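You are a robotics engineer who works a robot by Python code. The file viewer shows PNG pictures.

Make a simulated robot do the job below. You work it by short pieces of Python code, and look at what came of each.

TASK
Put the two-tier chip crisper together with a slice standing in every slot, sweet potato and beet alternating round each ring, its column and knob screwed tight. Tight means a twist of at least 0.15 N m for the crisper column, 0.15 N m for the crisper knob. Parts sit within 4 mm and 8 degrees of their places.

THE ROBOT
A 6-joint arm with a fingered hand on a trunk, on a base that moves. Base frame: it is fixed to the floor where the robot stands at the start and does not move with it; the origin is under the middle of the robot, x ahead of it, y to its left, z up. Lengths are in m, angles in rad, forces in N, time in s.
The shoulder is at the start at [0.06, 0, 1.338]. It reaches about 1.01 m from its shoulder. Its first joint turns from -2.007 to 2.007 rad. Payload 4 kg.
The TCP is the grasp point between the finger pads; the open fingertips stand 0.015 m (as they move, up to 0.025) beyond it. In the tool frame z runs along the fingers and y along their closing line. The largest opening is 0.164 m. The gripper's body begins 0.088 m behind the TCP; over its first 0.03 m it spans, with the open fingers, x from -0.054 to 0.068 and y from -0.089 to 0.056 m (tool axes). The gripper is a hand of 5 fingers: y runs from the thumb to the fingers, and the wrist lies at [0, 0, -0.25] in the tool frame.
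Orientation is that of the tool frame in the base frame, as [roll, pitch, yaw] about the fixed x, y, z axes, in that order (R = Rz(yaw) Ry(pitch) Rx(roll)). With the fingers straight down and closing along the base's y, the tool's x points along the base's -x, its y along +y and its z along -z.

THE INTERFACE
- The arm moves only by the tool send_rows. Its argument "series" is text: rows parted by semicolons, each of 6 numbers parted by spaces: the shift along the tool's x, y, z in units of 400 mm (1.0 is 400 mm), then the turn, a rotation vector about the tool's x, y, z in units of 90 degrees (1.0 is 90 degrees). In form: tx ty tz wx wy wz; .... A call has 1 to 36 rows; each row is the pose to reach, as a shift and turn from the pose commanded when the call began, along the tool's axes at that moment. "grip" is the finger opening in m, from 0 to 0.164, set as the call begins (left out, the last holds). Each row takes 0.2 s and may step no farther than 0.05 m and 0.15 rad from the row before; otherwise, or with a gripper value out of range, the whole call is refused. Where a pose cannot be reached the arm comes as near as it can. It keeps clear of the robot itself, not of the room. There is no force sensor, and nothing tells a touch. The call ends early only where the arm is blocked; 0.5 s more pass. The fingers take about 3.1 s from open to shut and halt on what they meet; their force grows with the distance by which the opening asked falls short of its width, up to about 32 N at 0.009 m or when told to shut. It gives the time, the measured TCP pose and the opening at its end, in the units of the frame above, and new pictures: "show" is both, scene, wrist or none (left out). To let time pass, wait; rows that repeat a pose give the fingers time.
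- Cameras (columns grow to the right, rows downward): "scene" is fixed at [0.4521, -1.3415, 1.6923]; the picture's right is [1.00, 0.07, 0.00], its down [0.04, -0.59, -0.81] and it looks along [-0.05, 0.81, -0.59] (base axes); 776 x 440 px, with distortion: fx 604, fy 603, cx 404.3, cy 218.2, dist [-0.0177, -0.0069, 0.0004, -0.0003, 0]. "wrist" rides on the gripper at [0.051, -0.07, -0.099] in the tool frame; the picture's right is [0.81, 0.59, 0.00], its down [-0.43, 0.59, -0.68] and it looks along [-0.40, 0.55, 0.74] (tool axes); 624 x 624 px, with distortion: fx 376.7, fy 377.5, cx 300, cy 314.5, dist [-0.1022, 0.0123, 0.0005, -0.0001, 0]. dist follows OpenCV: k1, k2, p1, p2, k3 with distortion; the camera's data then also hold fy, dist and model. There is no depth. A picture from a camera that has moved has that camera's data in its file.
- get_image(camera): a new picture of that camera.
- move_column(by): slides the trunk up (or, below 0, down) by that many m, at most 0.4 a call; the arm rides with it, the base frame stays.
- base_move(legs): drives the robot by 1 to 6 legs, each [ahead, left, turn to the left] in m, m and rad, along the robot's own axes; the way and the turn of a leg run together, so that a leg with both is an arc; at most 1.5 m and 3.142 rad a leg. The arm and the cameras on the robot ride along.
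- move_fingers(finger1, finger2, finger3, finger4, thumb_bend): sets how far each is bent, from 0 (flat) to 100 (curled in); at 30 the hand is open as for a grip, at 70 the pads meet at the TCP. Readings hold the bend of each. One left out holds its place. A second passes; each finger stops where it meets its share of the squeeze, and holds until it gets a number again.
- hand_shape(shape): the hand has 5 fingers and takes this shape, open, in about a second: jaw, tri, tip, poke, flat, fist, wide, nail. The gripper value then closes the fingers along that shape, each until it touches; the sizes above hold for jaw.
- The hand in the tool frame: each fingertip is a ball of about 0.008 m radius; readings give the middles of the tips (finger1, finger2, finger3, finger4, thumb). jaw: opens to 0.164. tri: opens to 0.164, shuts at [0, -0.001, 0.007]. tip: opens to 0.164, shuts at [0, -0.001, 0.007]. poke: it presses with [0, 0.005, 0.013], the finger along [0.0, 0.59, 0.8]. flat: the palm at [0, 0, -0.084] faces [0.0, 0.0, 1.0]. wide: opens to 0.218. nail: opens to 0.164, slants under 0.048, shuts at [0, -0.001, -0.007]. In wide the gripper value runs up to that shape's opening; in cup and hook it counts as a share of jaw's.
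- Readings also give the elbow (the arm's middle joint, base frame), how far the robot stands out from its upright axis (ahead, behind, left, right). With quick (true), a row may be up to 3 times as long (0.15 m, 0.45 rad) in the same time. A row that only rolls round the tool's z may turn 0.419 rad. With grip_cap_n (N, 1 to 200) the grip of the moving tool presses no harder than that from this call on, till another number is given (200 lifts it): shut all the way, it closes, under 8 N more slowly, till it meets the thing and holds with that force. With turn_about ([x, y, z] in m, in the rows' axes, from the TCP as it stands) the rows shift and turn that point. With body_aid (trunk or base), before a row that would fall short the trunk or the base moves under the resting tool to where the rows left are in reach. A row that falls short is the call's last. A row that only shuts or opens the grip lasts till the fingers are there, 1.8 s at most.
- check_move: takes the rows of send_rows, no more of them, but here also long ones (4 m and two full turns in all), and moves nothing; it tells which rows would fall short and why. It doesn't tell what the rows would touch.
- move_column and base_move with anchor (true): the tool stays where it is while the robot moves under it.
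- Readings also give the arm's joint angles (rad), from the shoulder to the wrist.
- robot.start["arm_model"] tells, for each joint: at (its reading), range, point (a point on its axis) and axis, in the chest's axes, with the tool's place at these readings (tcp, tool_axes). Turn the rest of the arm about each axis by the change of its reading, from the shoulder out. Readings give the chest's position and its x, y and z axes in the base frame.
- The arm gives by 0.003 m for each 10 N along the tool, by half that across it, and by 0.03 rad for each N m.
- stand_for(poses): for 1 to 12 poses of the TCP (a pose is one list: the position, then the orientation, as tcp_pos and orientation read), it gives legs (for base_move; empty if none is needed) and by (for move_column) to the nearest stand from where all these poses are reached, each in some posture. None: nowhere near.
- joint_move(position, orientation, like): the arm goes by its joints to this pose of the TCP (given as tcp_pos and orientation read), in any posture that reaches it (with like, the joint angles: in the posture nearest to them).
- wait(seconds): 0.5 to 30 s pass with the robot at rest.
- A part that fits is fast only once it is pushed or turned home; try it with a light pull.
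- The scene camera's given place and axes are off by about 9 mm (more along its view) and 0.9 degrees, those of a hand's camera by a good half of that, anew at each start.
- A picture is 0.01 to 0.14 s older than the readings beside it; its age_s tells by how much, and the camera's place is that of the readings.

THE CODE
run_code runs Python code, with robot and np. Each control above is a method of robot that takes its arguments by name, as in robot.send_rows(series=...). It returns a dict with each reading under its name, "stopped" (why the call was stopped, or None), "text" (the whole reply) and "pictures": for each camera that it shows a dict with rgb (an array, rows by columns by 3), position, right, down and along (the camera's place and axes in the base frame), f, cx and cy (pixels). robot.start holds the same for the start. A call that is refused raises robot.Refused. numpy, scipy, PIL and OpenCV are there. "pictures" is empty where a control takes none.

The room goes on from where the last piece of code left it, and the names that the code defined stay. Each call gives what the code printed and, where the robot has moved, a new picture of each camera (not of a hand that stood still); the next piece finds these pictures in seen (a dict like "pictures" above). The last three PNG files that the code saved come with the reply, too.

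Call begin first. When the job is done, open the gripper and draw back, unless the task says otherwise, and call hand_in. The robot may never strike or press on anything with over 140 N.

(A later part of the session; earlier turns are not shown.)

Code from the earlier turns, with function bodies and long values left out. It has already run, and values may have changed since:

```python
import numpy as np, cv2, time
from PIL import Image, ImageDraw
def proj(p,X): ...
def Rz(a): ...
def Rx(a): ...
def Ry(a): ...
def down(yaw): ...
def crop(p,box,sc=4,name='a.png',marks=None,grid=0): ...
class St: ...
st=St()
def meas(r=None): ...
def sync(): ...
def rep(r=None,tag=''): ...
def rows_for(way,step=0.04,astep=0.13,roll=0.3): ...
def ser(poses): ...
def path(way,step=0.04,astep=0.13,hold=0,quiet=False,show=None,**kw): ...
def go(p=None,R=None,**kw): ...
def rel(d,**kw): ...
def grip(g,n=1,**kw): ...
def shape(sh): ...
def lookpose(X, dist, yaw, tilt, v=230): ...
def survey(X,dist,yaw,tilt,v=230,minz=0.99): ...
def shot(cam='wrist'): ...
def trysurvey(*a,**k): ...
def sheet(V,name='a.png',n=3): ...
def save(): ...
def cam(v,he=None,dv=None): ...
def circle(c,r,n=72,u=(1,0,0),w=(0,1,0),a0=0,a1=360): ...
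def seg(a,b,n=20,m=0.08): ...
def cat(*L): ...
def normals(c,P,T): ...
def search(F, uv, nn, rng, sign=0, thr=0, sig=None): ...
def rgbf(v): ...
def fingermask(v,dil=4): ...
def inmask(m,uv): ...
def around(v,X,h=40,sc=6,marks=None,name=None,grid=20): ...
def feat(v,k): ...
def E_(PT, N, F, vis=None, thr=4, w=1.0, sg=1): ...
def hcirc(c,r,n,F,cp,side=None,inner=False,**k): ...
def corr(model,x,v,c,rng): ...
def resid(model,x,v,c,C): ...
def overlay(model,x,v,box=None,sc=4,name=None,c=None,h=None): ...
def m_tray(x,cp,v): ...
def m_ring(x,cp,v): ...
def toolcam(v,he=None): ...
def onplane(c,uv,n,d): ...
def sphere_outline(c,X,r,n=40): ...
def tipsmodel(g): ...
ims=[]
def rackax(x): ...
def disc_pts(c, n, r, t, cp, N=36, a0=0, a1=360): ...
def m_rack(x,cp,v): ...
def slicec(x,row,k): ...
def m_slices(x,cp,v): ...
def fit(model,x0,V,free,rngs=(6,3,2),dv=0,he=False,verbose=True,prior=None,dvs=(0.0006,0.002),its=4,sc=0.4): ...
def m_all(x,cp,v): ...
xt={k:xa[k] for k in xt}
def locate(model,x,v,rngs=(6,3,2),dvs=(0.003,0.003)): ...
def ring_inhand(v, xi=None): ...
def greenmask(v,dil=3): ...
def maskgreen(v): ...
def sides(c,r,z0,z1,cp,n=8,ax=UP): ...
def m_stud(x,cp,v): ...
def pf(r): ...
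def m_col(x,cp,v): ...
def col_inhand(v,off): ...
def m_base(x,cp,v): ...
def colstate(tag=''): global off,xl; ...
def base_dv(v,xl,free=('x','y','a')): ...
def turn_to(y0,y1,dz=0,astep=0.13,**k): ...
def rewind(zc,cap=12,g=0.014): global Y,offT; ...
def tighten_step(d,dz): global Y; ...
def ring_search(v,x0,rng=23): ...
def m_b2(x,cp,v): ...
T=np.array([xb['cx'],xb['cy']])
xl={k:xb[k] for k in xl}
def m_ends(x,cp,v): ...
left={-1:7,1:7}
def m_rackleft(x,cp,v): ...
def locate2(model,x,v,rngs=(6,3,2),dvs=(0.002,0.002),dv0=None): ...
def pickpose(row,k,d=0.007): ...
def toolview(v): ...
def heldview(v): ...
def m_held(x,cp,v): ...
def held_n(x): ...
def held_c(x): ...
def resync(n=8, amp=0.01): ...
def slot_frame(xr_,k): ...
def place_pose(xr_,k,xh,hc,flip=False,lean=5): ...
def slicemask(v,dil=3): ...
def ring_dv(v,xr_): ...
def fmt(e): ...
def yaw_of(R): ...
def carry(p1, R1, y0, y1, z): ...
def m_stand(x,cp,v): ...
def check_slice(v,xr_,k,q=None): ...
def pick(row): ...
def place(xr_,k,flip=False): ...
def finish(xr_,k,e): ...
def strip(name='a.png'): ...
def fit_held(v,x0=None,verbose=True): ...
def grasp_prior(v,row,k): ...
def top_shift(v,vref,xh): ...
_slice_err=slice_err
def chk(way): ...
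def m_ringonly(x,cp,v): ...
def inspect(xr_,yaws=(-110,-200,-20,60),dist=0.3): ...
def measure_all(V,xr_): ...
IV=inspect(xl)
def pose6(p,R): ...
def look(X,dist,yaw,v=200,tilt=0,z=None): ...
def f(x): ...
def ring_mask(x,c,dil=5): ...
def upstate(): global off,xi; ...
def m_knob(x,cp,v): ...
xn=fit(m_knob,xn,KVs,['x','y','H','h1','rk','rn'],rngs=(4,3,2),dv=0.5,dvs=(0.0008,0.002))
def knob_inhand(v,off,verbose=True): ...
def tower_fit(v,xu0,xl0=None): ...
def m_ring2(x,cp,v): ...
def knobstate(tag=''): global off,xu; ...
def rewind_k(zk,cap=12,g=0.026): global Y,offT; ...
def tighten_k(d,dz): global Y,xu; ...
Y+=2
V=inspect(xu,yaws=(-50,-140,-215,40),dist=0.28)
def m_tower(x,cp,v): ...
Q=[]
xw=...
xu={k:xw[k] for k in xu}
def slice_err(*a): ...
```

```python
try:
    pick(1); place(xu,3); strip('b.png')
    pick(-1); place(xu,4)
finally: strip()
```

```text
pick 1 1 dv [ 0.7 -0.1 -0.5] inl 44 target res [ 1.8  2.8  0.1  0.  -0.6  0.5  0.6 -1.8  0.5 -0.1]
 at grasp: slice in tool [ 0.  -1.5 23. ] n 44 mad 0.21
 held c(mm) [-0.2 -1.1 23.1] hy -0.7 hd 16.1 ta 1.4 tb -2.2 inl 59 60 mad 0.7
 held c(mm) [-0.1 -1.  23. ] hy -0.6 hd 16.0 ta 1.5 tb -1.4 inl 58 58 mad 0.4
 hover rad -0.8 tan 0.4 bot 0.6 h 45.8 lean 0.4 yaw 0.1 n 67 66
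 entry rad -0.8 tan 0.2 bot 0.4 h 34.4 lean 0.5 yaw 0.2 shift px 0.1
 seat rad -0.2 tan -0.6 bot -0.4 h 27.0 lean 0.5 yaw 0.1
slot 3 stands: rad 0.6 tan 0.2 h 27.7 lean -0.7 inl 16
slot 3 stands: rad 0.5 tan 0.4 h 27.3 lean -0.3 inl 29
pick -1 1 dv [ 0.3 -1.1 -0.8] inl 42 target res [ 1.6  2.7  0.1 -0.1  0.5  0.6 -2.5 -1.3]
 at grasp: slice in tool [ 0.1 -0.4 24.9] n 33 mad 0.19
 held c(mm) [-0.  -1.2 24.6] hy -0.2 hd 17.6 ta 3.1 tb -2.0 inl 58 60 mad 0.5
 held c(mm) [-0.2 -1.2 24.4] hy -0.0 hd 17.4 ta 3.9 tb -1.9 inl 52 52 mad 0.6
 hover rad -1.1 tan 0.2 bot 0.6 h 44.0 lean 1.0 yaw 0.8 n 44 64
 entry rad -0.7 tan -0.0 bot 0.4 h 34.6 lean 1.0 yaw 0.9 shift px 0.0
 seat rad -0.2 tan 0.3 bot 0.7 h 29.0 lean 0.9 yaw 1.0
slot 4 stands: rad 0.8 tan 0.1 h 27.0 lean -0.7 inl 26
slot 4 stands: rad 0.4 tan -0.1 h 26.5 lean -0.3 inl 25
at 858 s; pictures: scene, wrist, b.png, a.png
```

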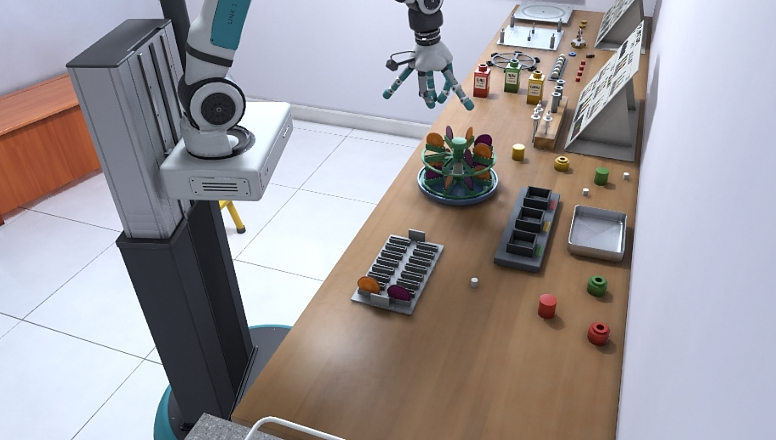

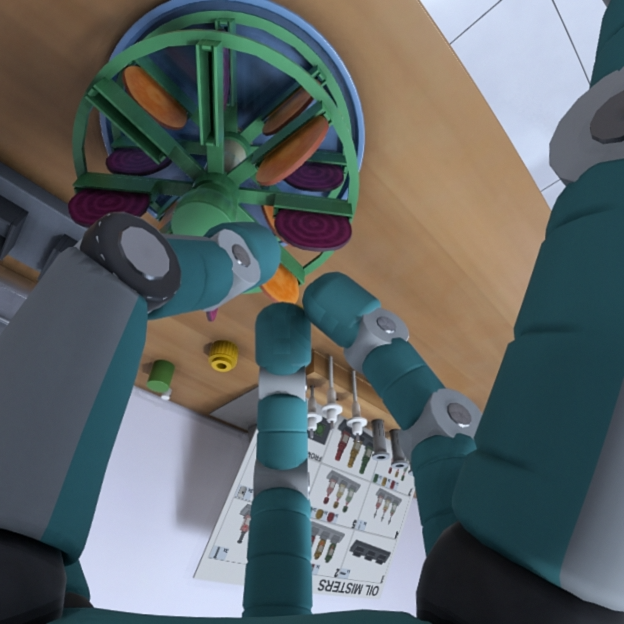

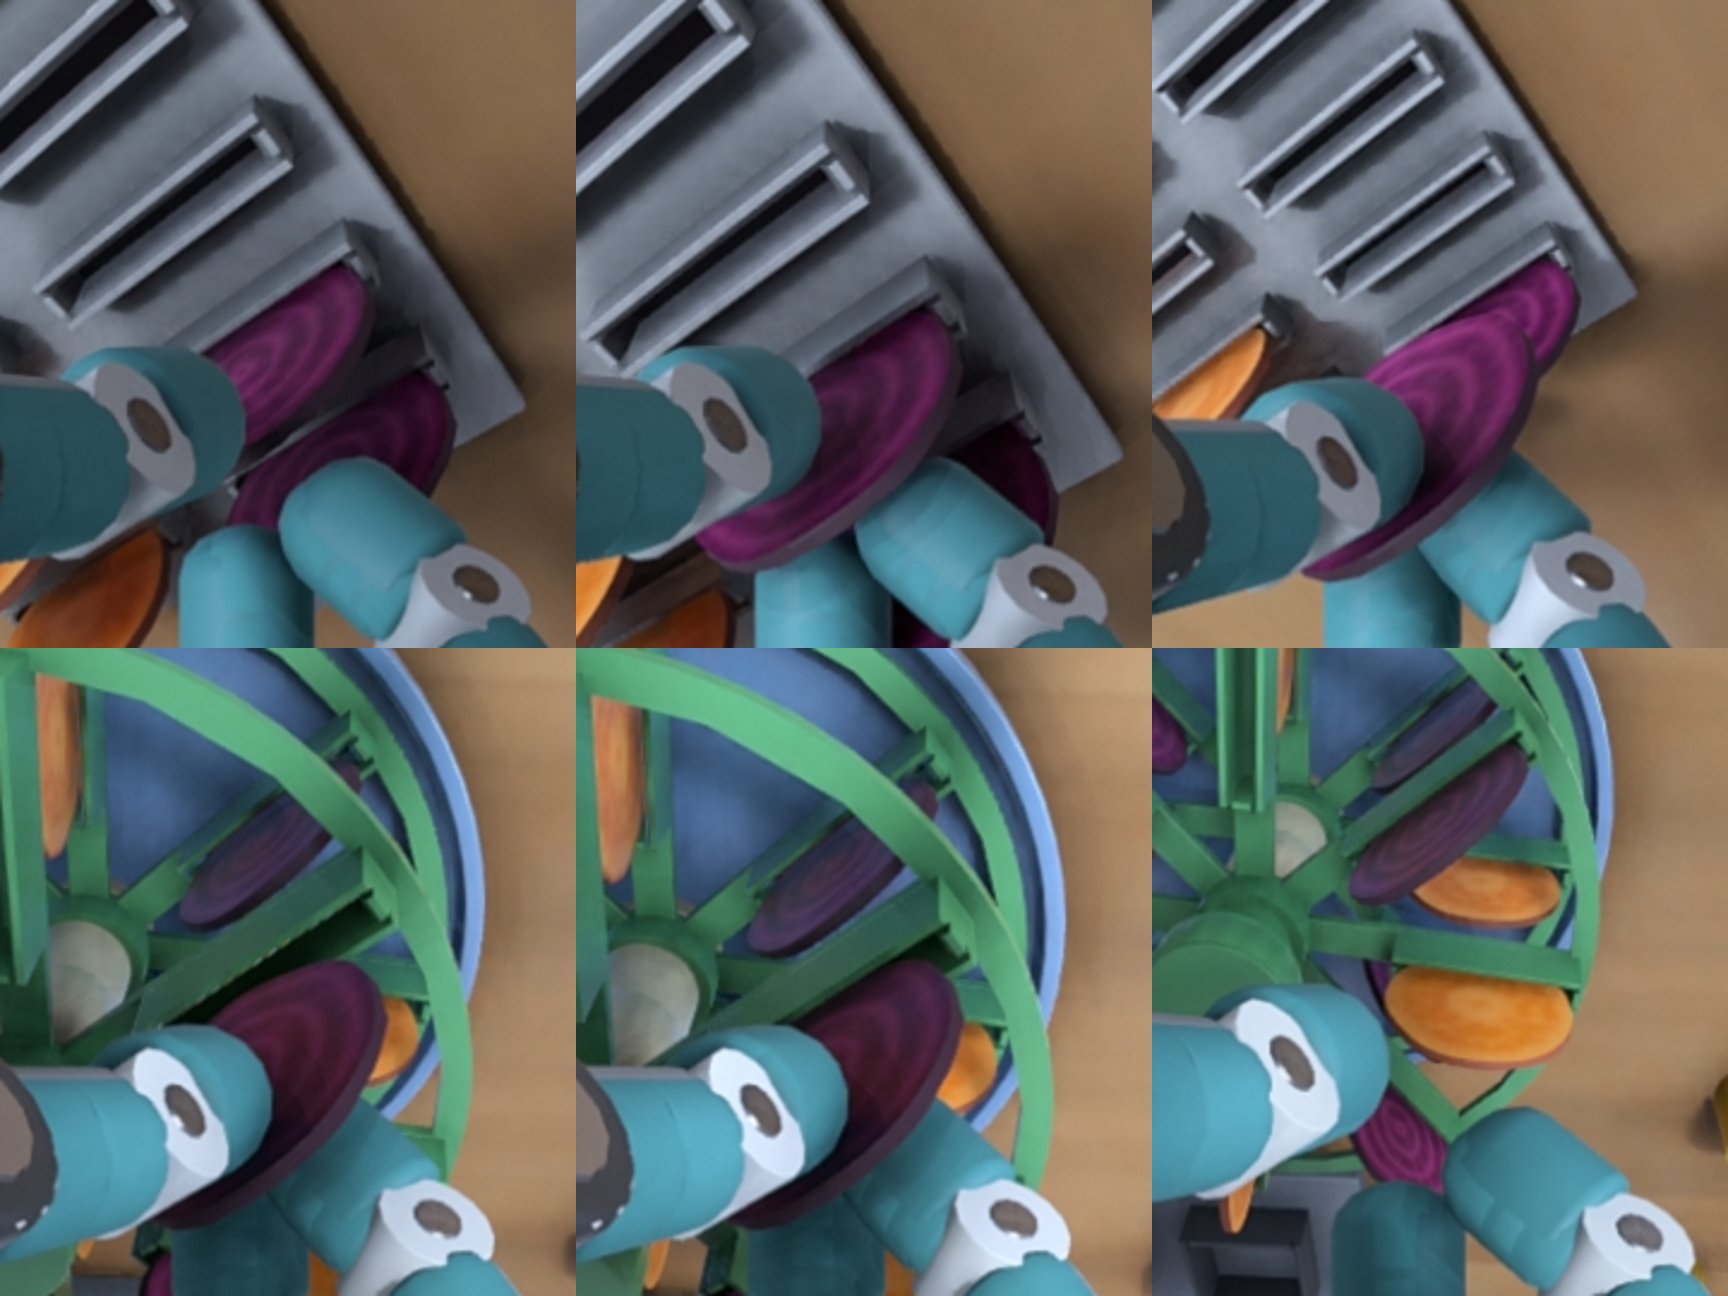

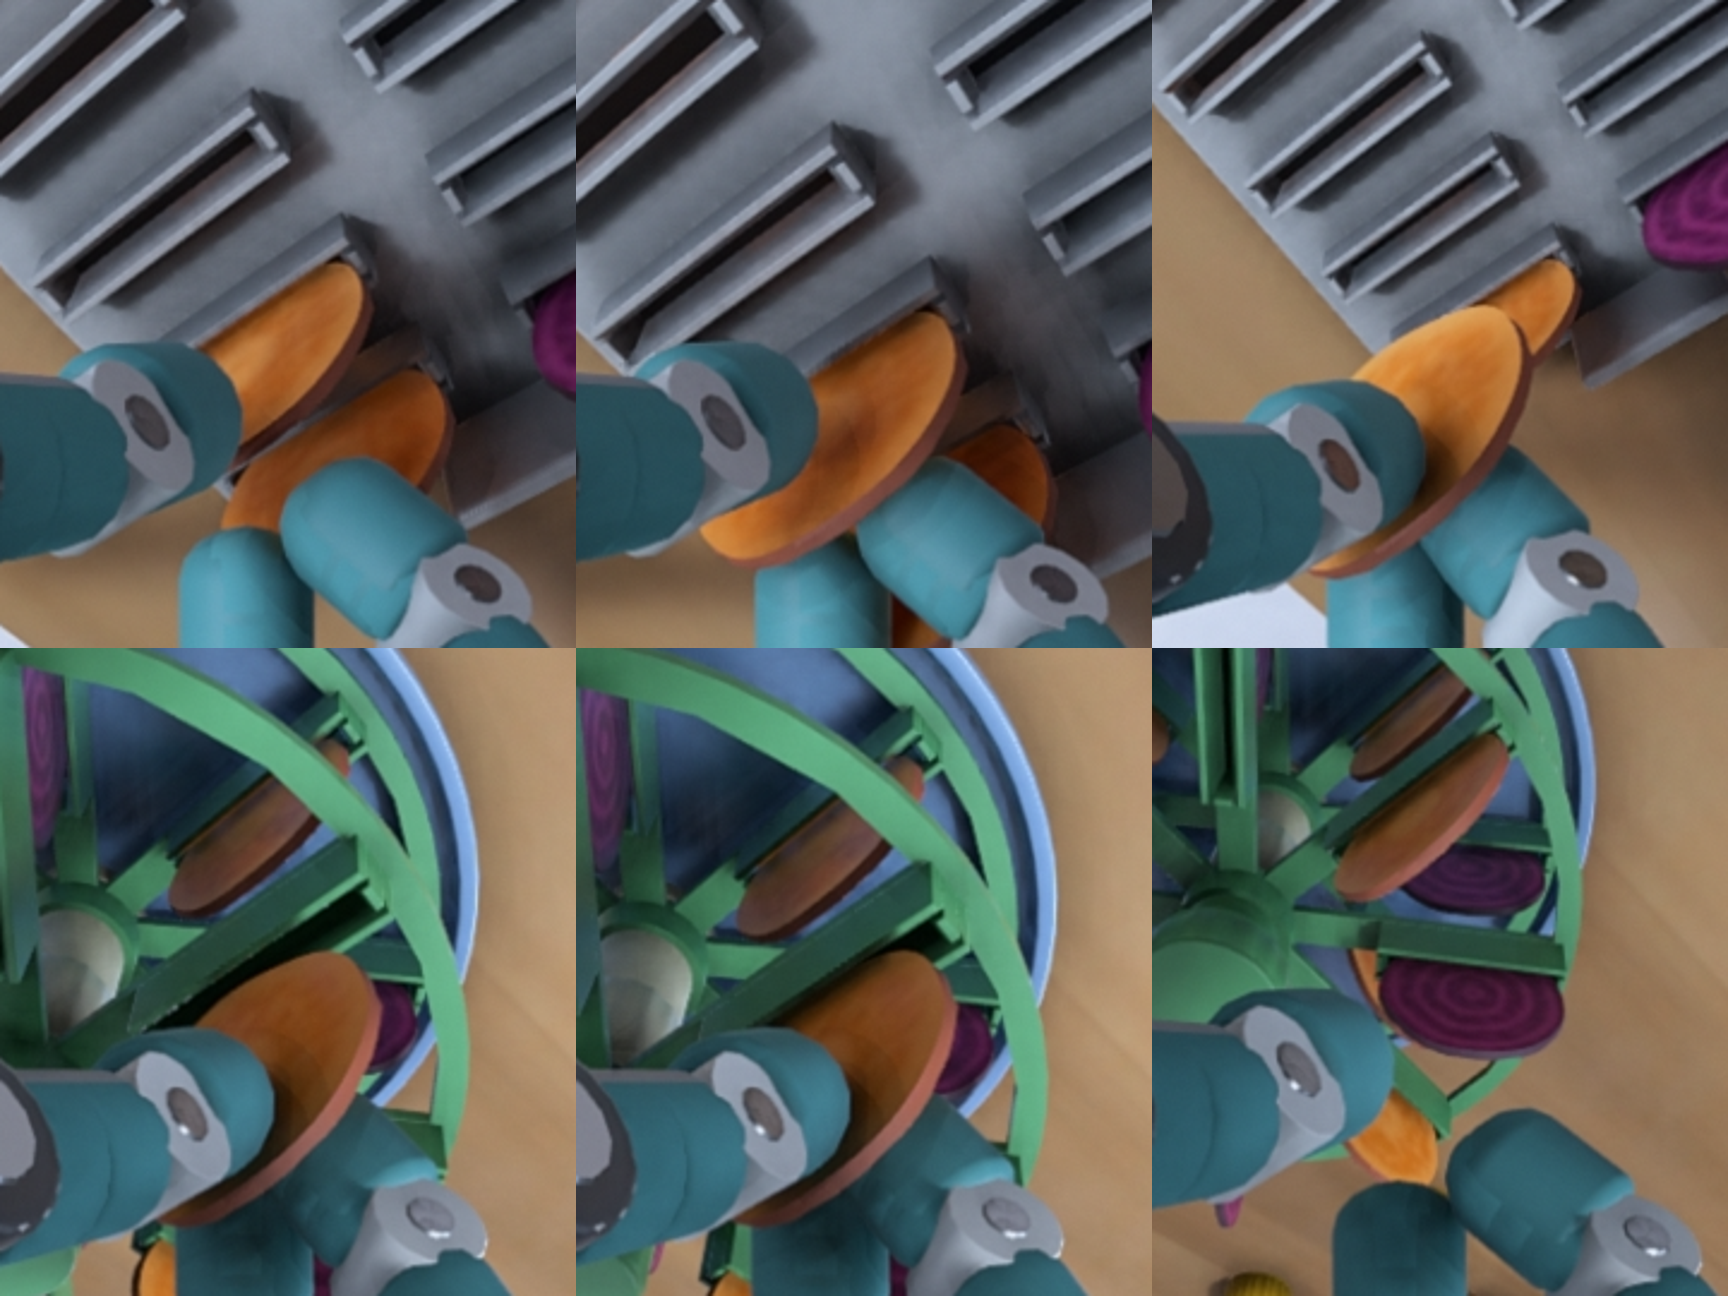

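```python
try:
    pick(1); place(xu,5)
finally: strip()
```

```text
pick 1 0 dv [-1.9 -1.4 -0.5] inl 24 target res [ 0.  -0.3 -1.8 -2.7 -0.7  0.4 -1.4 -1.4 -0.6]
 at grasp: slice in tool [-0.8 -0.2 25.2] n 27 mad 0.11
 held c(mm) [-1.2 -0.3 25.3] hy -0.8 hd 18.3 ta -1.5 tb -0.6 inl 71 71 mad 0.6
 held c(mm) [-1.2 -0.4 25.4] hy -0.8 hd 18.4 ta -1.2 tb -0.2 inl 66 69 mad 0.6
 hover rad -1.2 tan -0.8 bot -0.8 h 45.4 lean -0.0 yaw -0.1 n 34 71
 entry rad -0.9 tan -0.1 bot -0.1 h 34.7 lean -0.0 yaw 0.0 shift px 0.2
 seat rad -0.4 tan 0.0 bot 0.0 h 27.5 lean 0.0 yaw 0.0
slot 5 stands: rad -1.8 tan 0.1 h 28.9 lean -0.1 inl 8
slot 5 stands: rad -1.0 tan 0.6 h 27.5 lean 0.4 inl 30
at 888 s; pictures: scene, wrist, a.png
```

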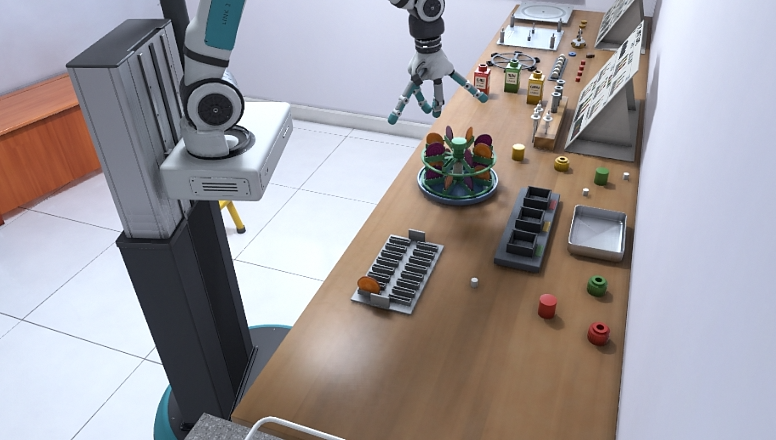

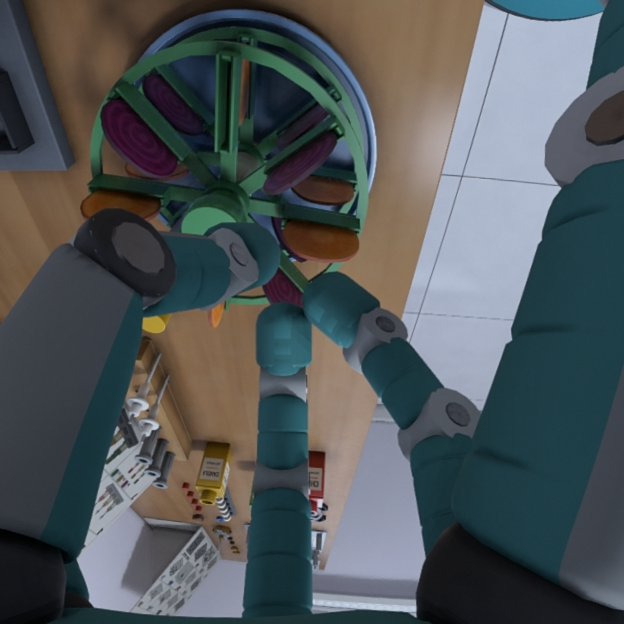

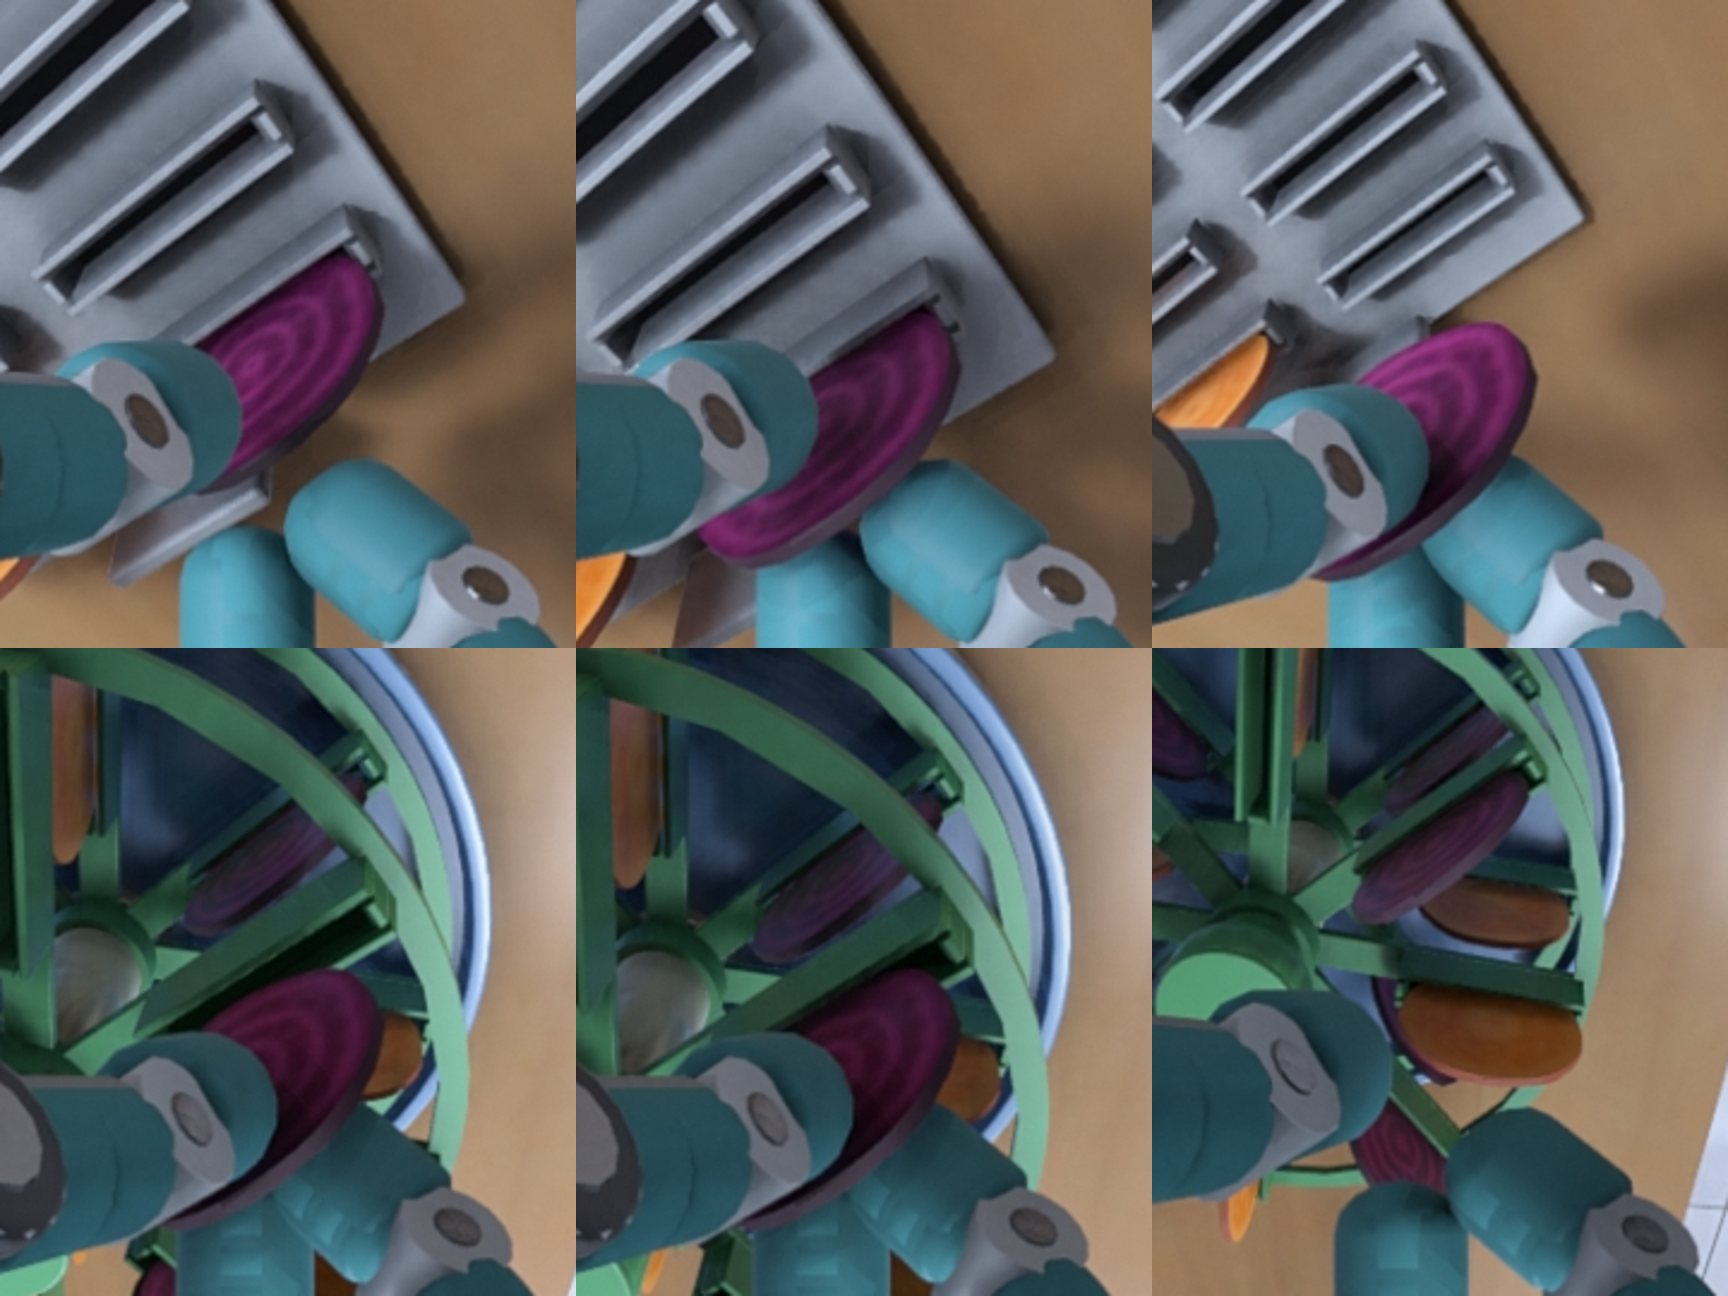

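```python
try:
    pick(-1); place(xu,6)
finally: strip()
```

```text
pick -1 0 dv [ 0.1 -2.  -0.4] inl 33 target res [ 1.7  2.6  0.   0.1 -0.   0.4  0.3 -1.2  0. ]
 at grasp: slice in tool [-0.1  0.9 24.2] n 29 mad 0.16
 held c(mm) [ 0.3 -1.  23.6] hy 0.3 hd 16.7 ta 4.5 tb 0.5 inl 59 60 mad 0.9
 held c(mm) [-0.  -0.3 23.5] hy 0.5 hd 16.5 ta 2.6 tb 0.1 inl 53 53 mad 0.5
 hover rad 0.3 tan 0.8 bot 0.9 h 44.6 lean 0.2 yaw 0.2 n 29 65
 entry rad -1.0 tan -1.3 bot -1.1 h 33.5 lean 0.4 yaw 0.3 shift px 0.6
 seat rad -0.4 tan 0.0 bot 0.2 h 28.5 lean 0.4 yaw 0.3
slot 6 stands: rad -0.3 tan -0.2 h 28.1 lean 0.1 inl 17
slot 6 stands: rad -0.4 tan 0.4 h 28.7 lean -0.3 inl 28
at 920 s; pictures: scene, wrist, a.png
```

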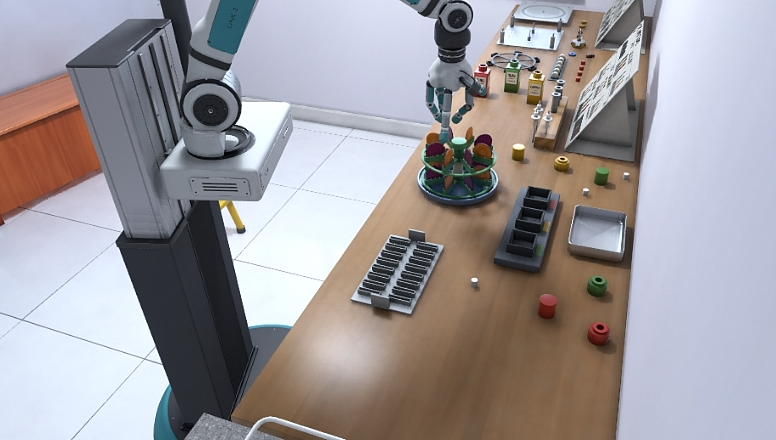

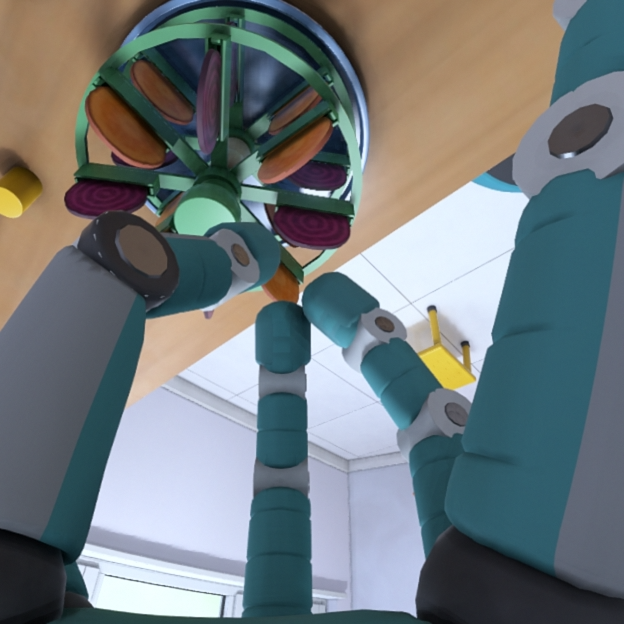

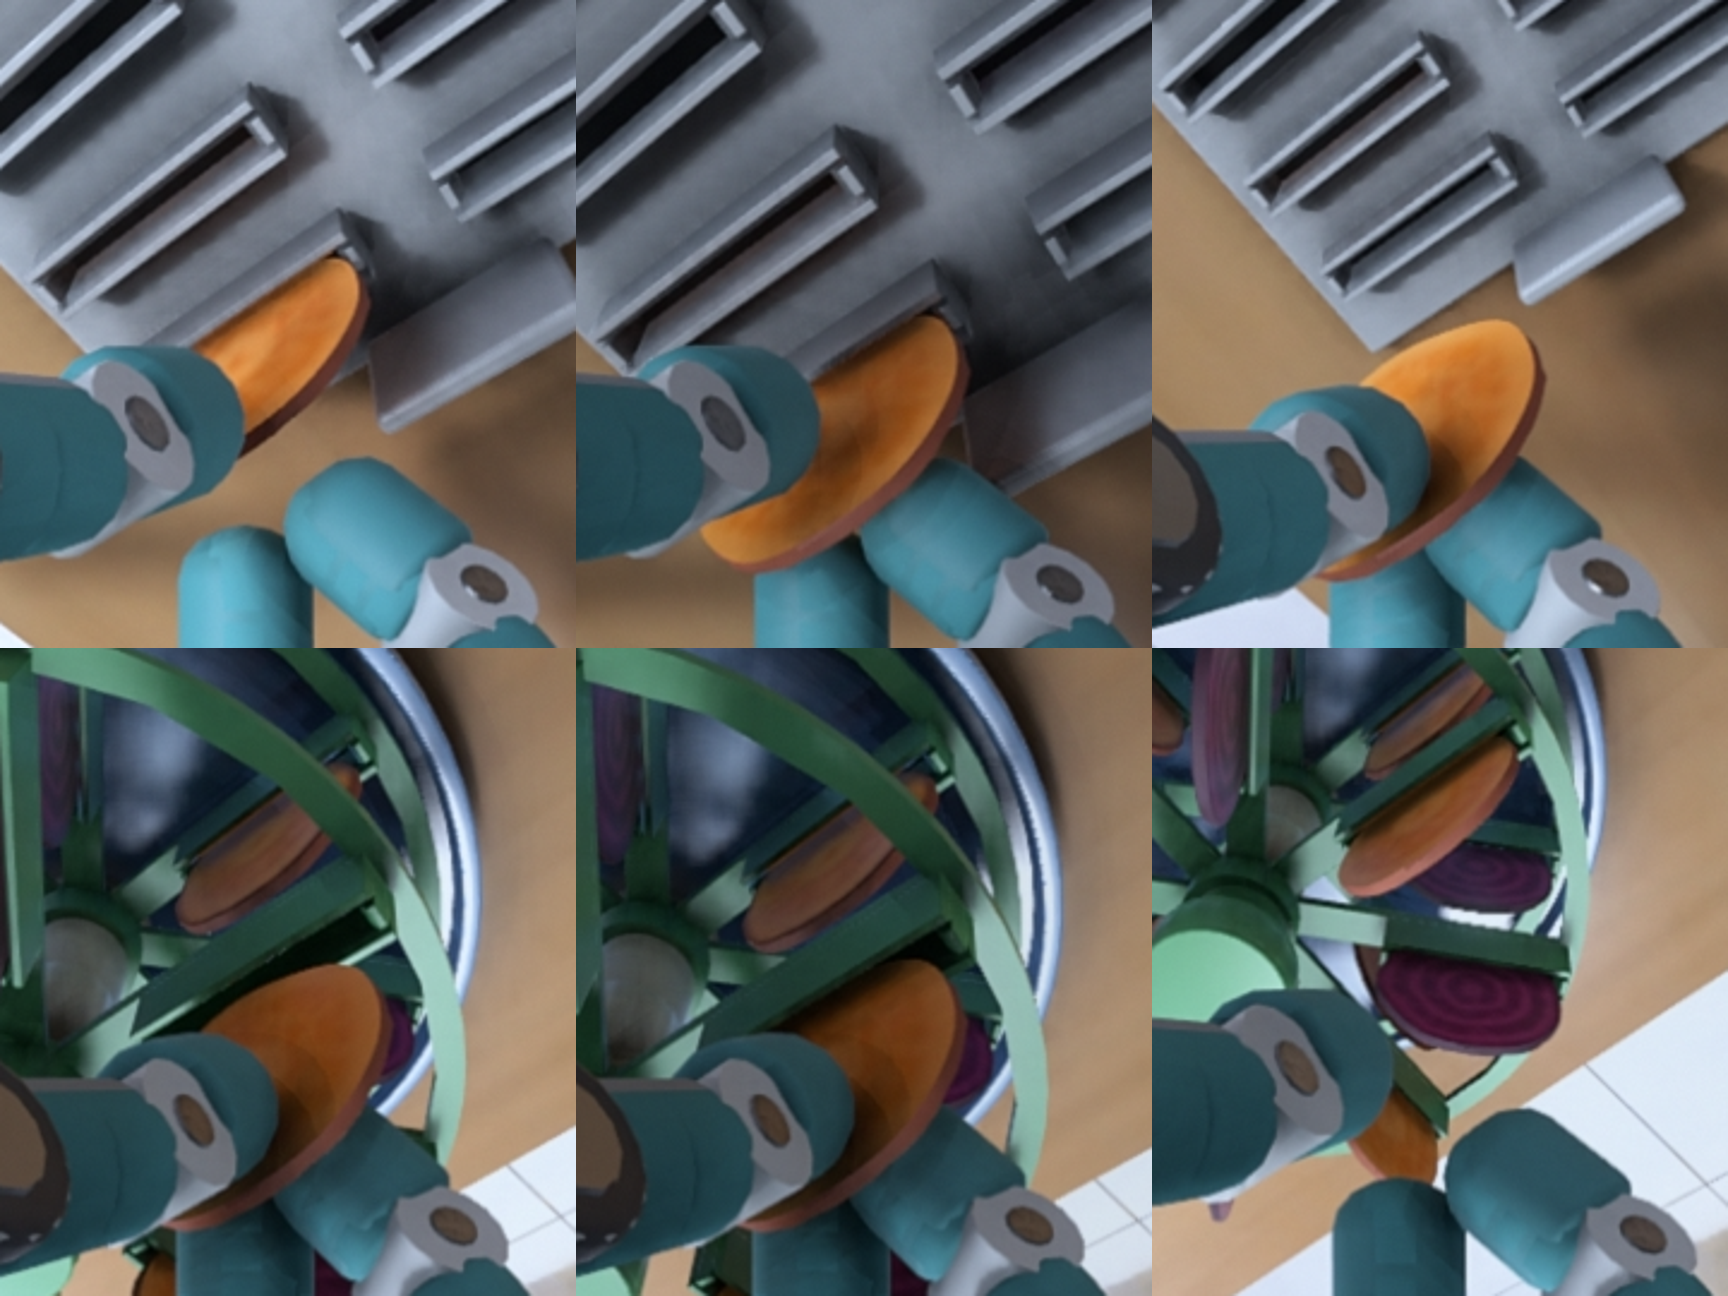

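```python
for yw in (40,-50,-140,-215):
    print(yw, np.round(lookpose(np.r_[T[:2],xu['z']+0.02],0.28,yw)[0],3))
IV=inspect(xu,yaws=(40,-50,-140,-215),dist=0.28)
r_=measure_all(IV,xu)
from PIL import Image
ims=[v['rgb'] if isinstance(v,dict) and 'rgb' in v else None for v in IV]
print([type(v) for v in IV], IV[0].keys() if isinstance(IV[0],dict) else '')
if ims[0] is not None:
    Image.fromarray(np.vstack([np.hstack(ims[:2]),np.hstack(ims[2:])])).save('b.png')
```

```text
Traceback (most recent call last):
  File "code88", line 2, in <module>
    print(yw, np.round(lookpose(np.r_[T[:2],xu['z']+0.02],0.28,yw)[0],3))
                       ~~~~~~~~^^^^^^^^^^^^^^^^^^^^^^^^^^^^^^^^^^^
TypeError: lookpose() missing 1 required positional argument: 'tilt'
at 920 s; pictures: none, as the robot has not moved
```

```python
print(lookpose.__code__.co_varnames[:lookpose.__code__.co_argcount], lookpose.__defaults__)
import dis
dis.dis(inspect)
```

```text
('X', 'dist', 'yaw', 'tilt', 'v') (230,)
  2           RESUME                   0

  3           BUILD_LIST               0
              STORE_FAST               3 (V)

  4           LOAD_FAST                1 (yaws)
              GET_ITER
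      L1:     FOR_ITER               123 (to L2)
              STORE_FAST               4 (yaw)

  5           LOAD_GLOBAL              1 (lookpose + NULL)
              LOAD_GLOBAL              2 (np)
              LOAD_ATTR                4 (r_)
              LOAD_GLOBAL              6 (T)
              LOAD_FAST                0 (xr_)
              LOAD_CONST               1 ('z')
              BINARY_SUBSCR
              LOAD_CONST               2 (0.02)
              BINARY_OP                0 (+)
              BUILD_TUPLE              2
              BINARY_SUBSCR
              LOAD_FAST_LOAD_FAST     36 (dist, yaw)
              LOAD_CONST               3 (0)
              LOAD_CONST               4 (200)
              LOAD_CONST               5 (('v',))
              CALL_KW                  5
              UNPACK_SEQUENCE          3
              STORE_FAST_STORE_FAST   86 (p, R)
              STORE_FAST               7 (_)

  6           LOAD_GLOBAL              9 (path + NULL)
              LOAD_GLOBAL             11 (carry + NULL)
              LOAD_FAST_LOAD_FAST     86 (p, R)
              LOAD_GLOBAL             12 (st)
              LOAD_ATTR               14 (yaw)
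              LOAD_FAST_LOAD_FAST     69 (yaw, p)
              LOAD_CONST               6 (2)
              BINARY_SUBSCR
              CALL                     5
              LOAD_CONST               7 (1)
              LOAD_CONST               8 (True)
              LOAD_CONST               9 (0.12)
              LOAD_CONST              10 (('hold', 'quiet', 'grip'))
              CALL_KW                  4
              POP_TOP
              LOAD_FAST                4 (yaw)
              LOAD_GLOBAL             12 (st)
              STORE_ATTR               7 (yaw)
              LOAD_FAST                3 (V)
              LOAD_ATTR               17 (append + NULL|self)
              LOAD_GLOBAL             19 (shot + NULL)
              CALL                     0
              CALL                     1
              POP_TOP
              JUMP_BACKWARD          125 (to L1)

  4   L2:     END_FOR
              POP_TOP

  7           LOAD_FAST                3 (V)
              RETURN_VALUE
at 920 s; pictures: none, as the robot has not moved
```

```python
for yw in (40,-50,-140,-215):
    p_=lookpose(np.r_[T[:2],xu['z']+0.02],0.28,yw,0,v=200)[0]
    print(yw, np.round(p_,3)); assert p_[2]>1.04
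IV=inspect(xu,yaws=(40,-50,-140,-215),dist=0.28)
from PIL import Image
ims=[v['rgb'] for v in IV]
Image.fromarray(np.vstack([np.hstack(ims[:2]),np.hstack(ims[2:])])).save('b.png')
r_=measure_all(IV,xu)
```

```text
40 [ 0.497 -0.038  1.097]
-50 [ 0.459 -0.005  1.097]
-140 [0.492 0.033 1.097]
-215 [0.528 0.009 1.097]
[ 1.  -0.9 -0.7] 55
[ 0.7 -0.1  0.2] 64
[ 0.4 -0.5 -0.6] 50
[ 0.2 -0.6 -0.2] 67
-1 beet rad -1.9 tan -0.3 h 27.0 lean 0.0 127
0 sweet potato rad -2.0 tan 0.4 h 27.0 lean 0.4 113
1 beet rad 0.6 tan 0.6 h 27.0 lean 0.4 117
2 sweet potato rad -0.7 tan 0.6 h 24.4 lean -0.8 78
3 beet rad 0.7 tan 0.6 h 27.4 lean -0.3 127
4 sweet potato rad 0.9 tan 0.7 h 27.7 lean 0.2 113
5 beet rad -0.9 tan 0.3 h 27.4 lean -1.4 103
6 sweet potato rad -0.6 tan 0.2 h 27.5 lean -0.0 122
at 932 s; pictures: scene, wrist, b.png
```

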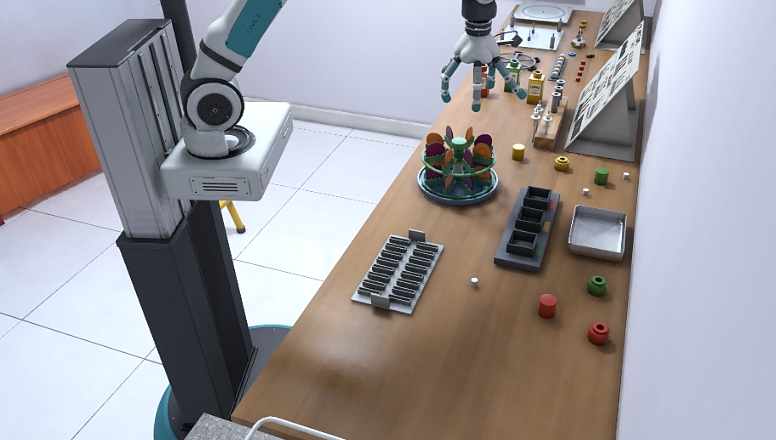

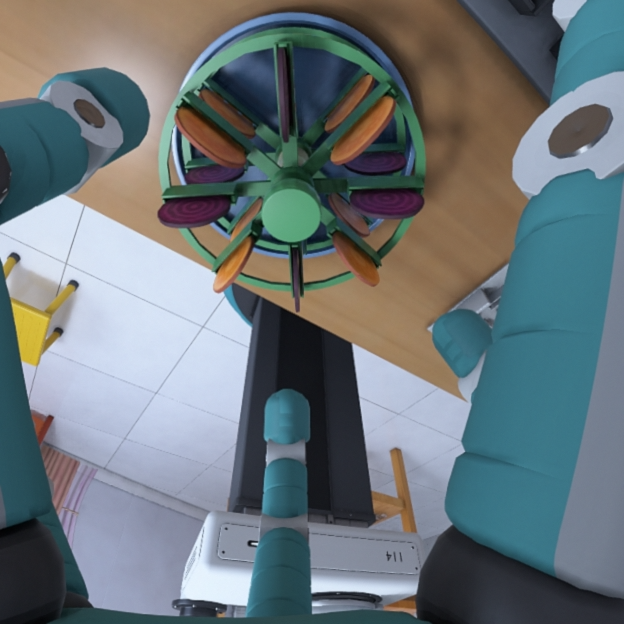

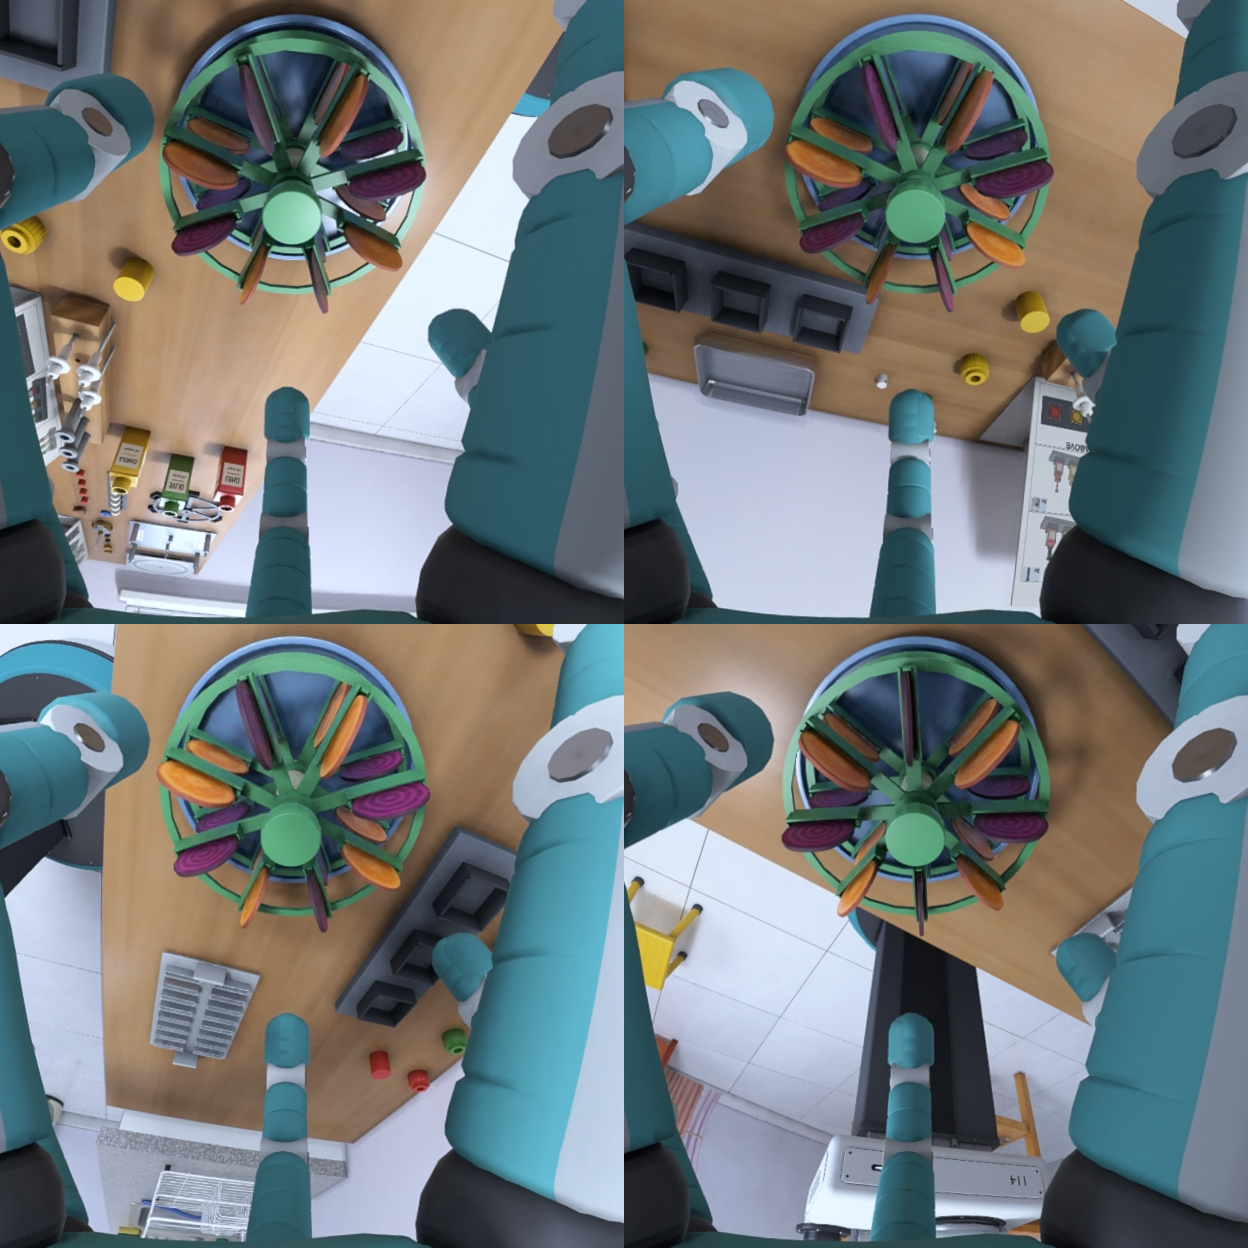

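```python
import cv2
tiles=[]
for v in IV:
    im=v['rgb'][0:330,130:460]
    tiles.append(cv2.resize(im,None,fx=2.6,fy=2.6,interpolation=cv2.INTER_CUBIC))
Image.fromarray(np.vstack([np.hstack(tiles[:2]),np.hstack(tiles[2:])])).save('b.png')
for idx in ([0,1],[1,2],[2,3],[0,3]):
    print('views',idx)
    try: measure_all([IV[i] for i in idx],xu)
    except Exception as e: print('err',e)
print('lower')
try: measure_all(IV,xl)
except Exception as e: print('err',e)
```

```text
views [0, 1]
[ 1.  -0.9 -0.7] 55
[ 0.7 -0.1  0.2] 64
-1 beet rad -2.1 tan -0.3 h 27.4 lean 0.3 66
0 sweet potato rad -2.1 tan 0.3 h 27.5 lean 1.1 64
1 beet rad 0.5 tan 0.4 h 27.2 lean -0.2 63
2 sweet potato rad 0.1 tan 0.3 h 21.8 lean 0.7 48
3 beet rad 0.7 tan 0.2 h 27.3 lean -1.2 64
4 sweet potato rad 0.8 tan 0.5 h 28.1 lean -1.0 66
5 beet rad -1.1 tan 0.7 h 27.3 lean -0.2 60
6 sweet potato rad -0.6 tan 0.1 h 27.9 lean 0.0 57
views [1, 2]
[ 0.7 -0.1  0.2] 64
[ 0.4 -0.5 -0.6] 50
-1 beet rad -2.0 tan -0.3 h 27.1 lean -0.2 69
0 sweet potato rad 0.2 tan 0.7 h 23.0 lean -0.7 55
1 beet rad 0.4 tan 0.3 h 27.3 lean -0.8 58
2 sweet potato rad -0.4 tan 0.8 h 22.2 lean 1.7 45
3 beet rad 0.8 tan 0.6 h 27.4 lean -0.2 61
4 sweet potato rad 0.0 tan 0.3 h 27.2 lean -0.9 47
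5 beet rad -0.9 tan 0.7 h 27.8 lean 0.2 59
6 sweet potato rad -0.9 tan 0.1 h 28.1 lean 0.7 61
views [2, 3]
[ 0.4 -0.5 -0.6] 50
[ 0.2 -0.6 -0.2] 67
-1 beet rad -1.5 tan -0.3 h 26.5 lean 0.2 59
0 sweet potato rad -2.0 tan 0.3 h 27.0 lean 0.2 50
1 beet rad 0.5 tan 0.6 h 26.4 lean 1.3 56
2 sweet potato rad -1.2 tan 0.8 h 25.8 lean 0.5 43
3 beet rad 0.8 tan 0.8 h 27.3 lean 0.4 64
4 sweet potato rad 0.8 tan 0.9 h 28.4 lean 2.0 47
5 beet rad -1.2 tan -0.8 h 28.4 lean -2.9 58
6 sweet potato rad -0.3 tan 0.1 h 26.9 lean -0.2 64
views [0, 3]
[ 1.  -0.9 -0.7] 55
[ 0.2 -0.6 -0.2] 67
-1 beet rad -1.8 tan -0.3 h 26.8 lean 0.2 56
0 sweet potato rad -2.1 tan 0.4 h 27.2 lean 0.4 59
1 beet rad 0.7 tan 0.7 h 27.3 lean 1.5 61
2 sweet potato rad -1.2 tan 0.2 h 26.2 lean 0.4 45
3 beet rad 0.5 tan 0.4 h 27.5 lean -0.6 66
4 sweet potato rad 1.1 tan 0.5 h 27.3 lean 0.3 60
5 beet rad -0.7 tan -0.8 h 25.7 lean -2.3 54
6 sweet potato rad -0.3 tan -0.0 h 27.2 lean -0.3 63
lower
[ 1.7 -0.3 -0.6] 84
[ 0.1 -1.2 -0. ] 74
[-0.3 -0.7 -0.6] 73
[-0.2  0.4  0.1] 79
-1 beet rad 0.9 tan 0.7 h 24.1 lean 5.7 74
0 sweet potato rad -0.9 tan 0.2 h 18.5 lean -0.2 51
1 beet rad -2.0 tan 1.2 h 25.9 lean 3.8 86
2 sweet potato rad -2.7 tan 0.8 h 27.7 lean 0.9 46
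3 beet rad -1.1 tan 0.3 h 24.7 lean 5.3 71
4 sweet potato rad -0.5 tan -0.2 h 24.2 lean 1.4 60
5 beet rad -0.7 tan -0.1 h 21.5 lean 2.4 57
6 sweet potato rad -1.2 tan -0.0 h 22.9 lean 3.6 80
at 932 s; pictures: b.png
```

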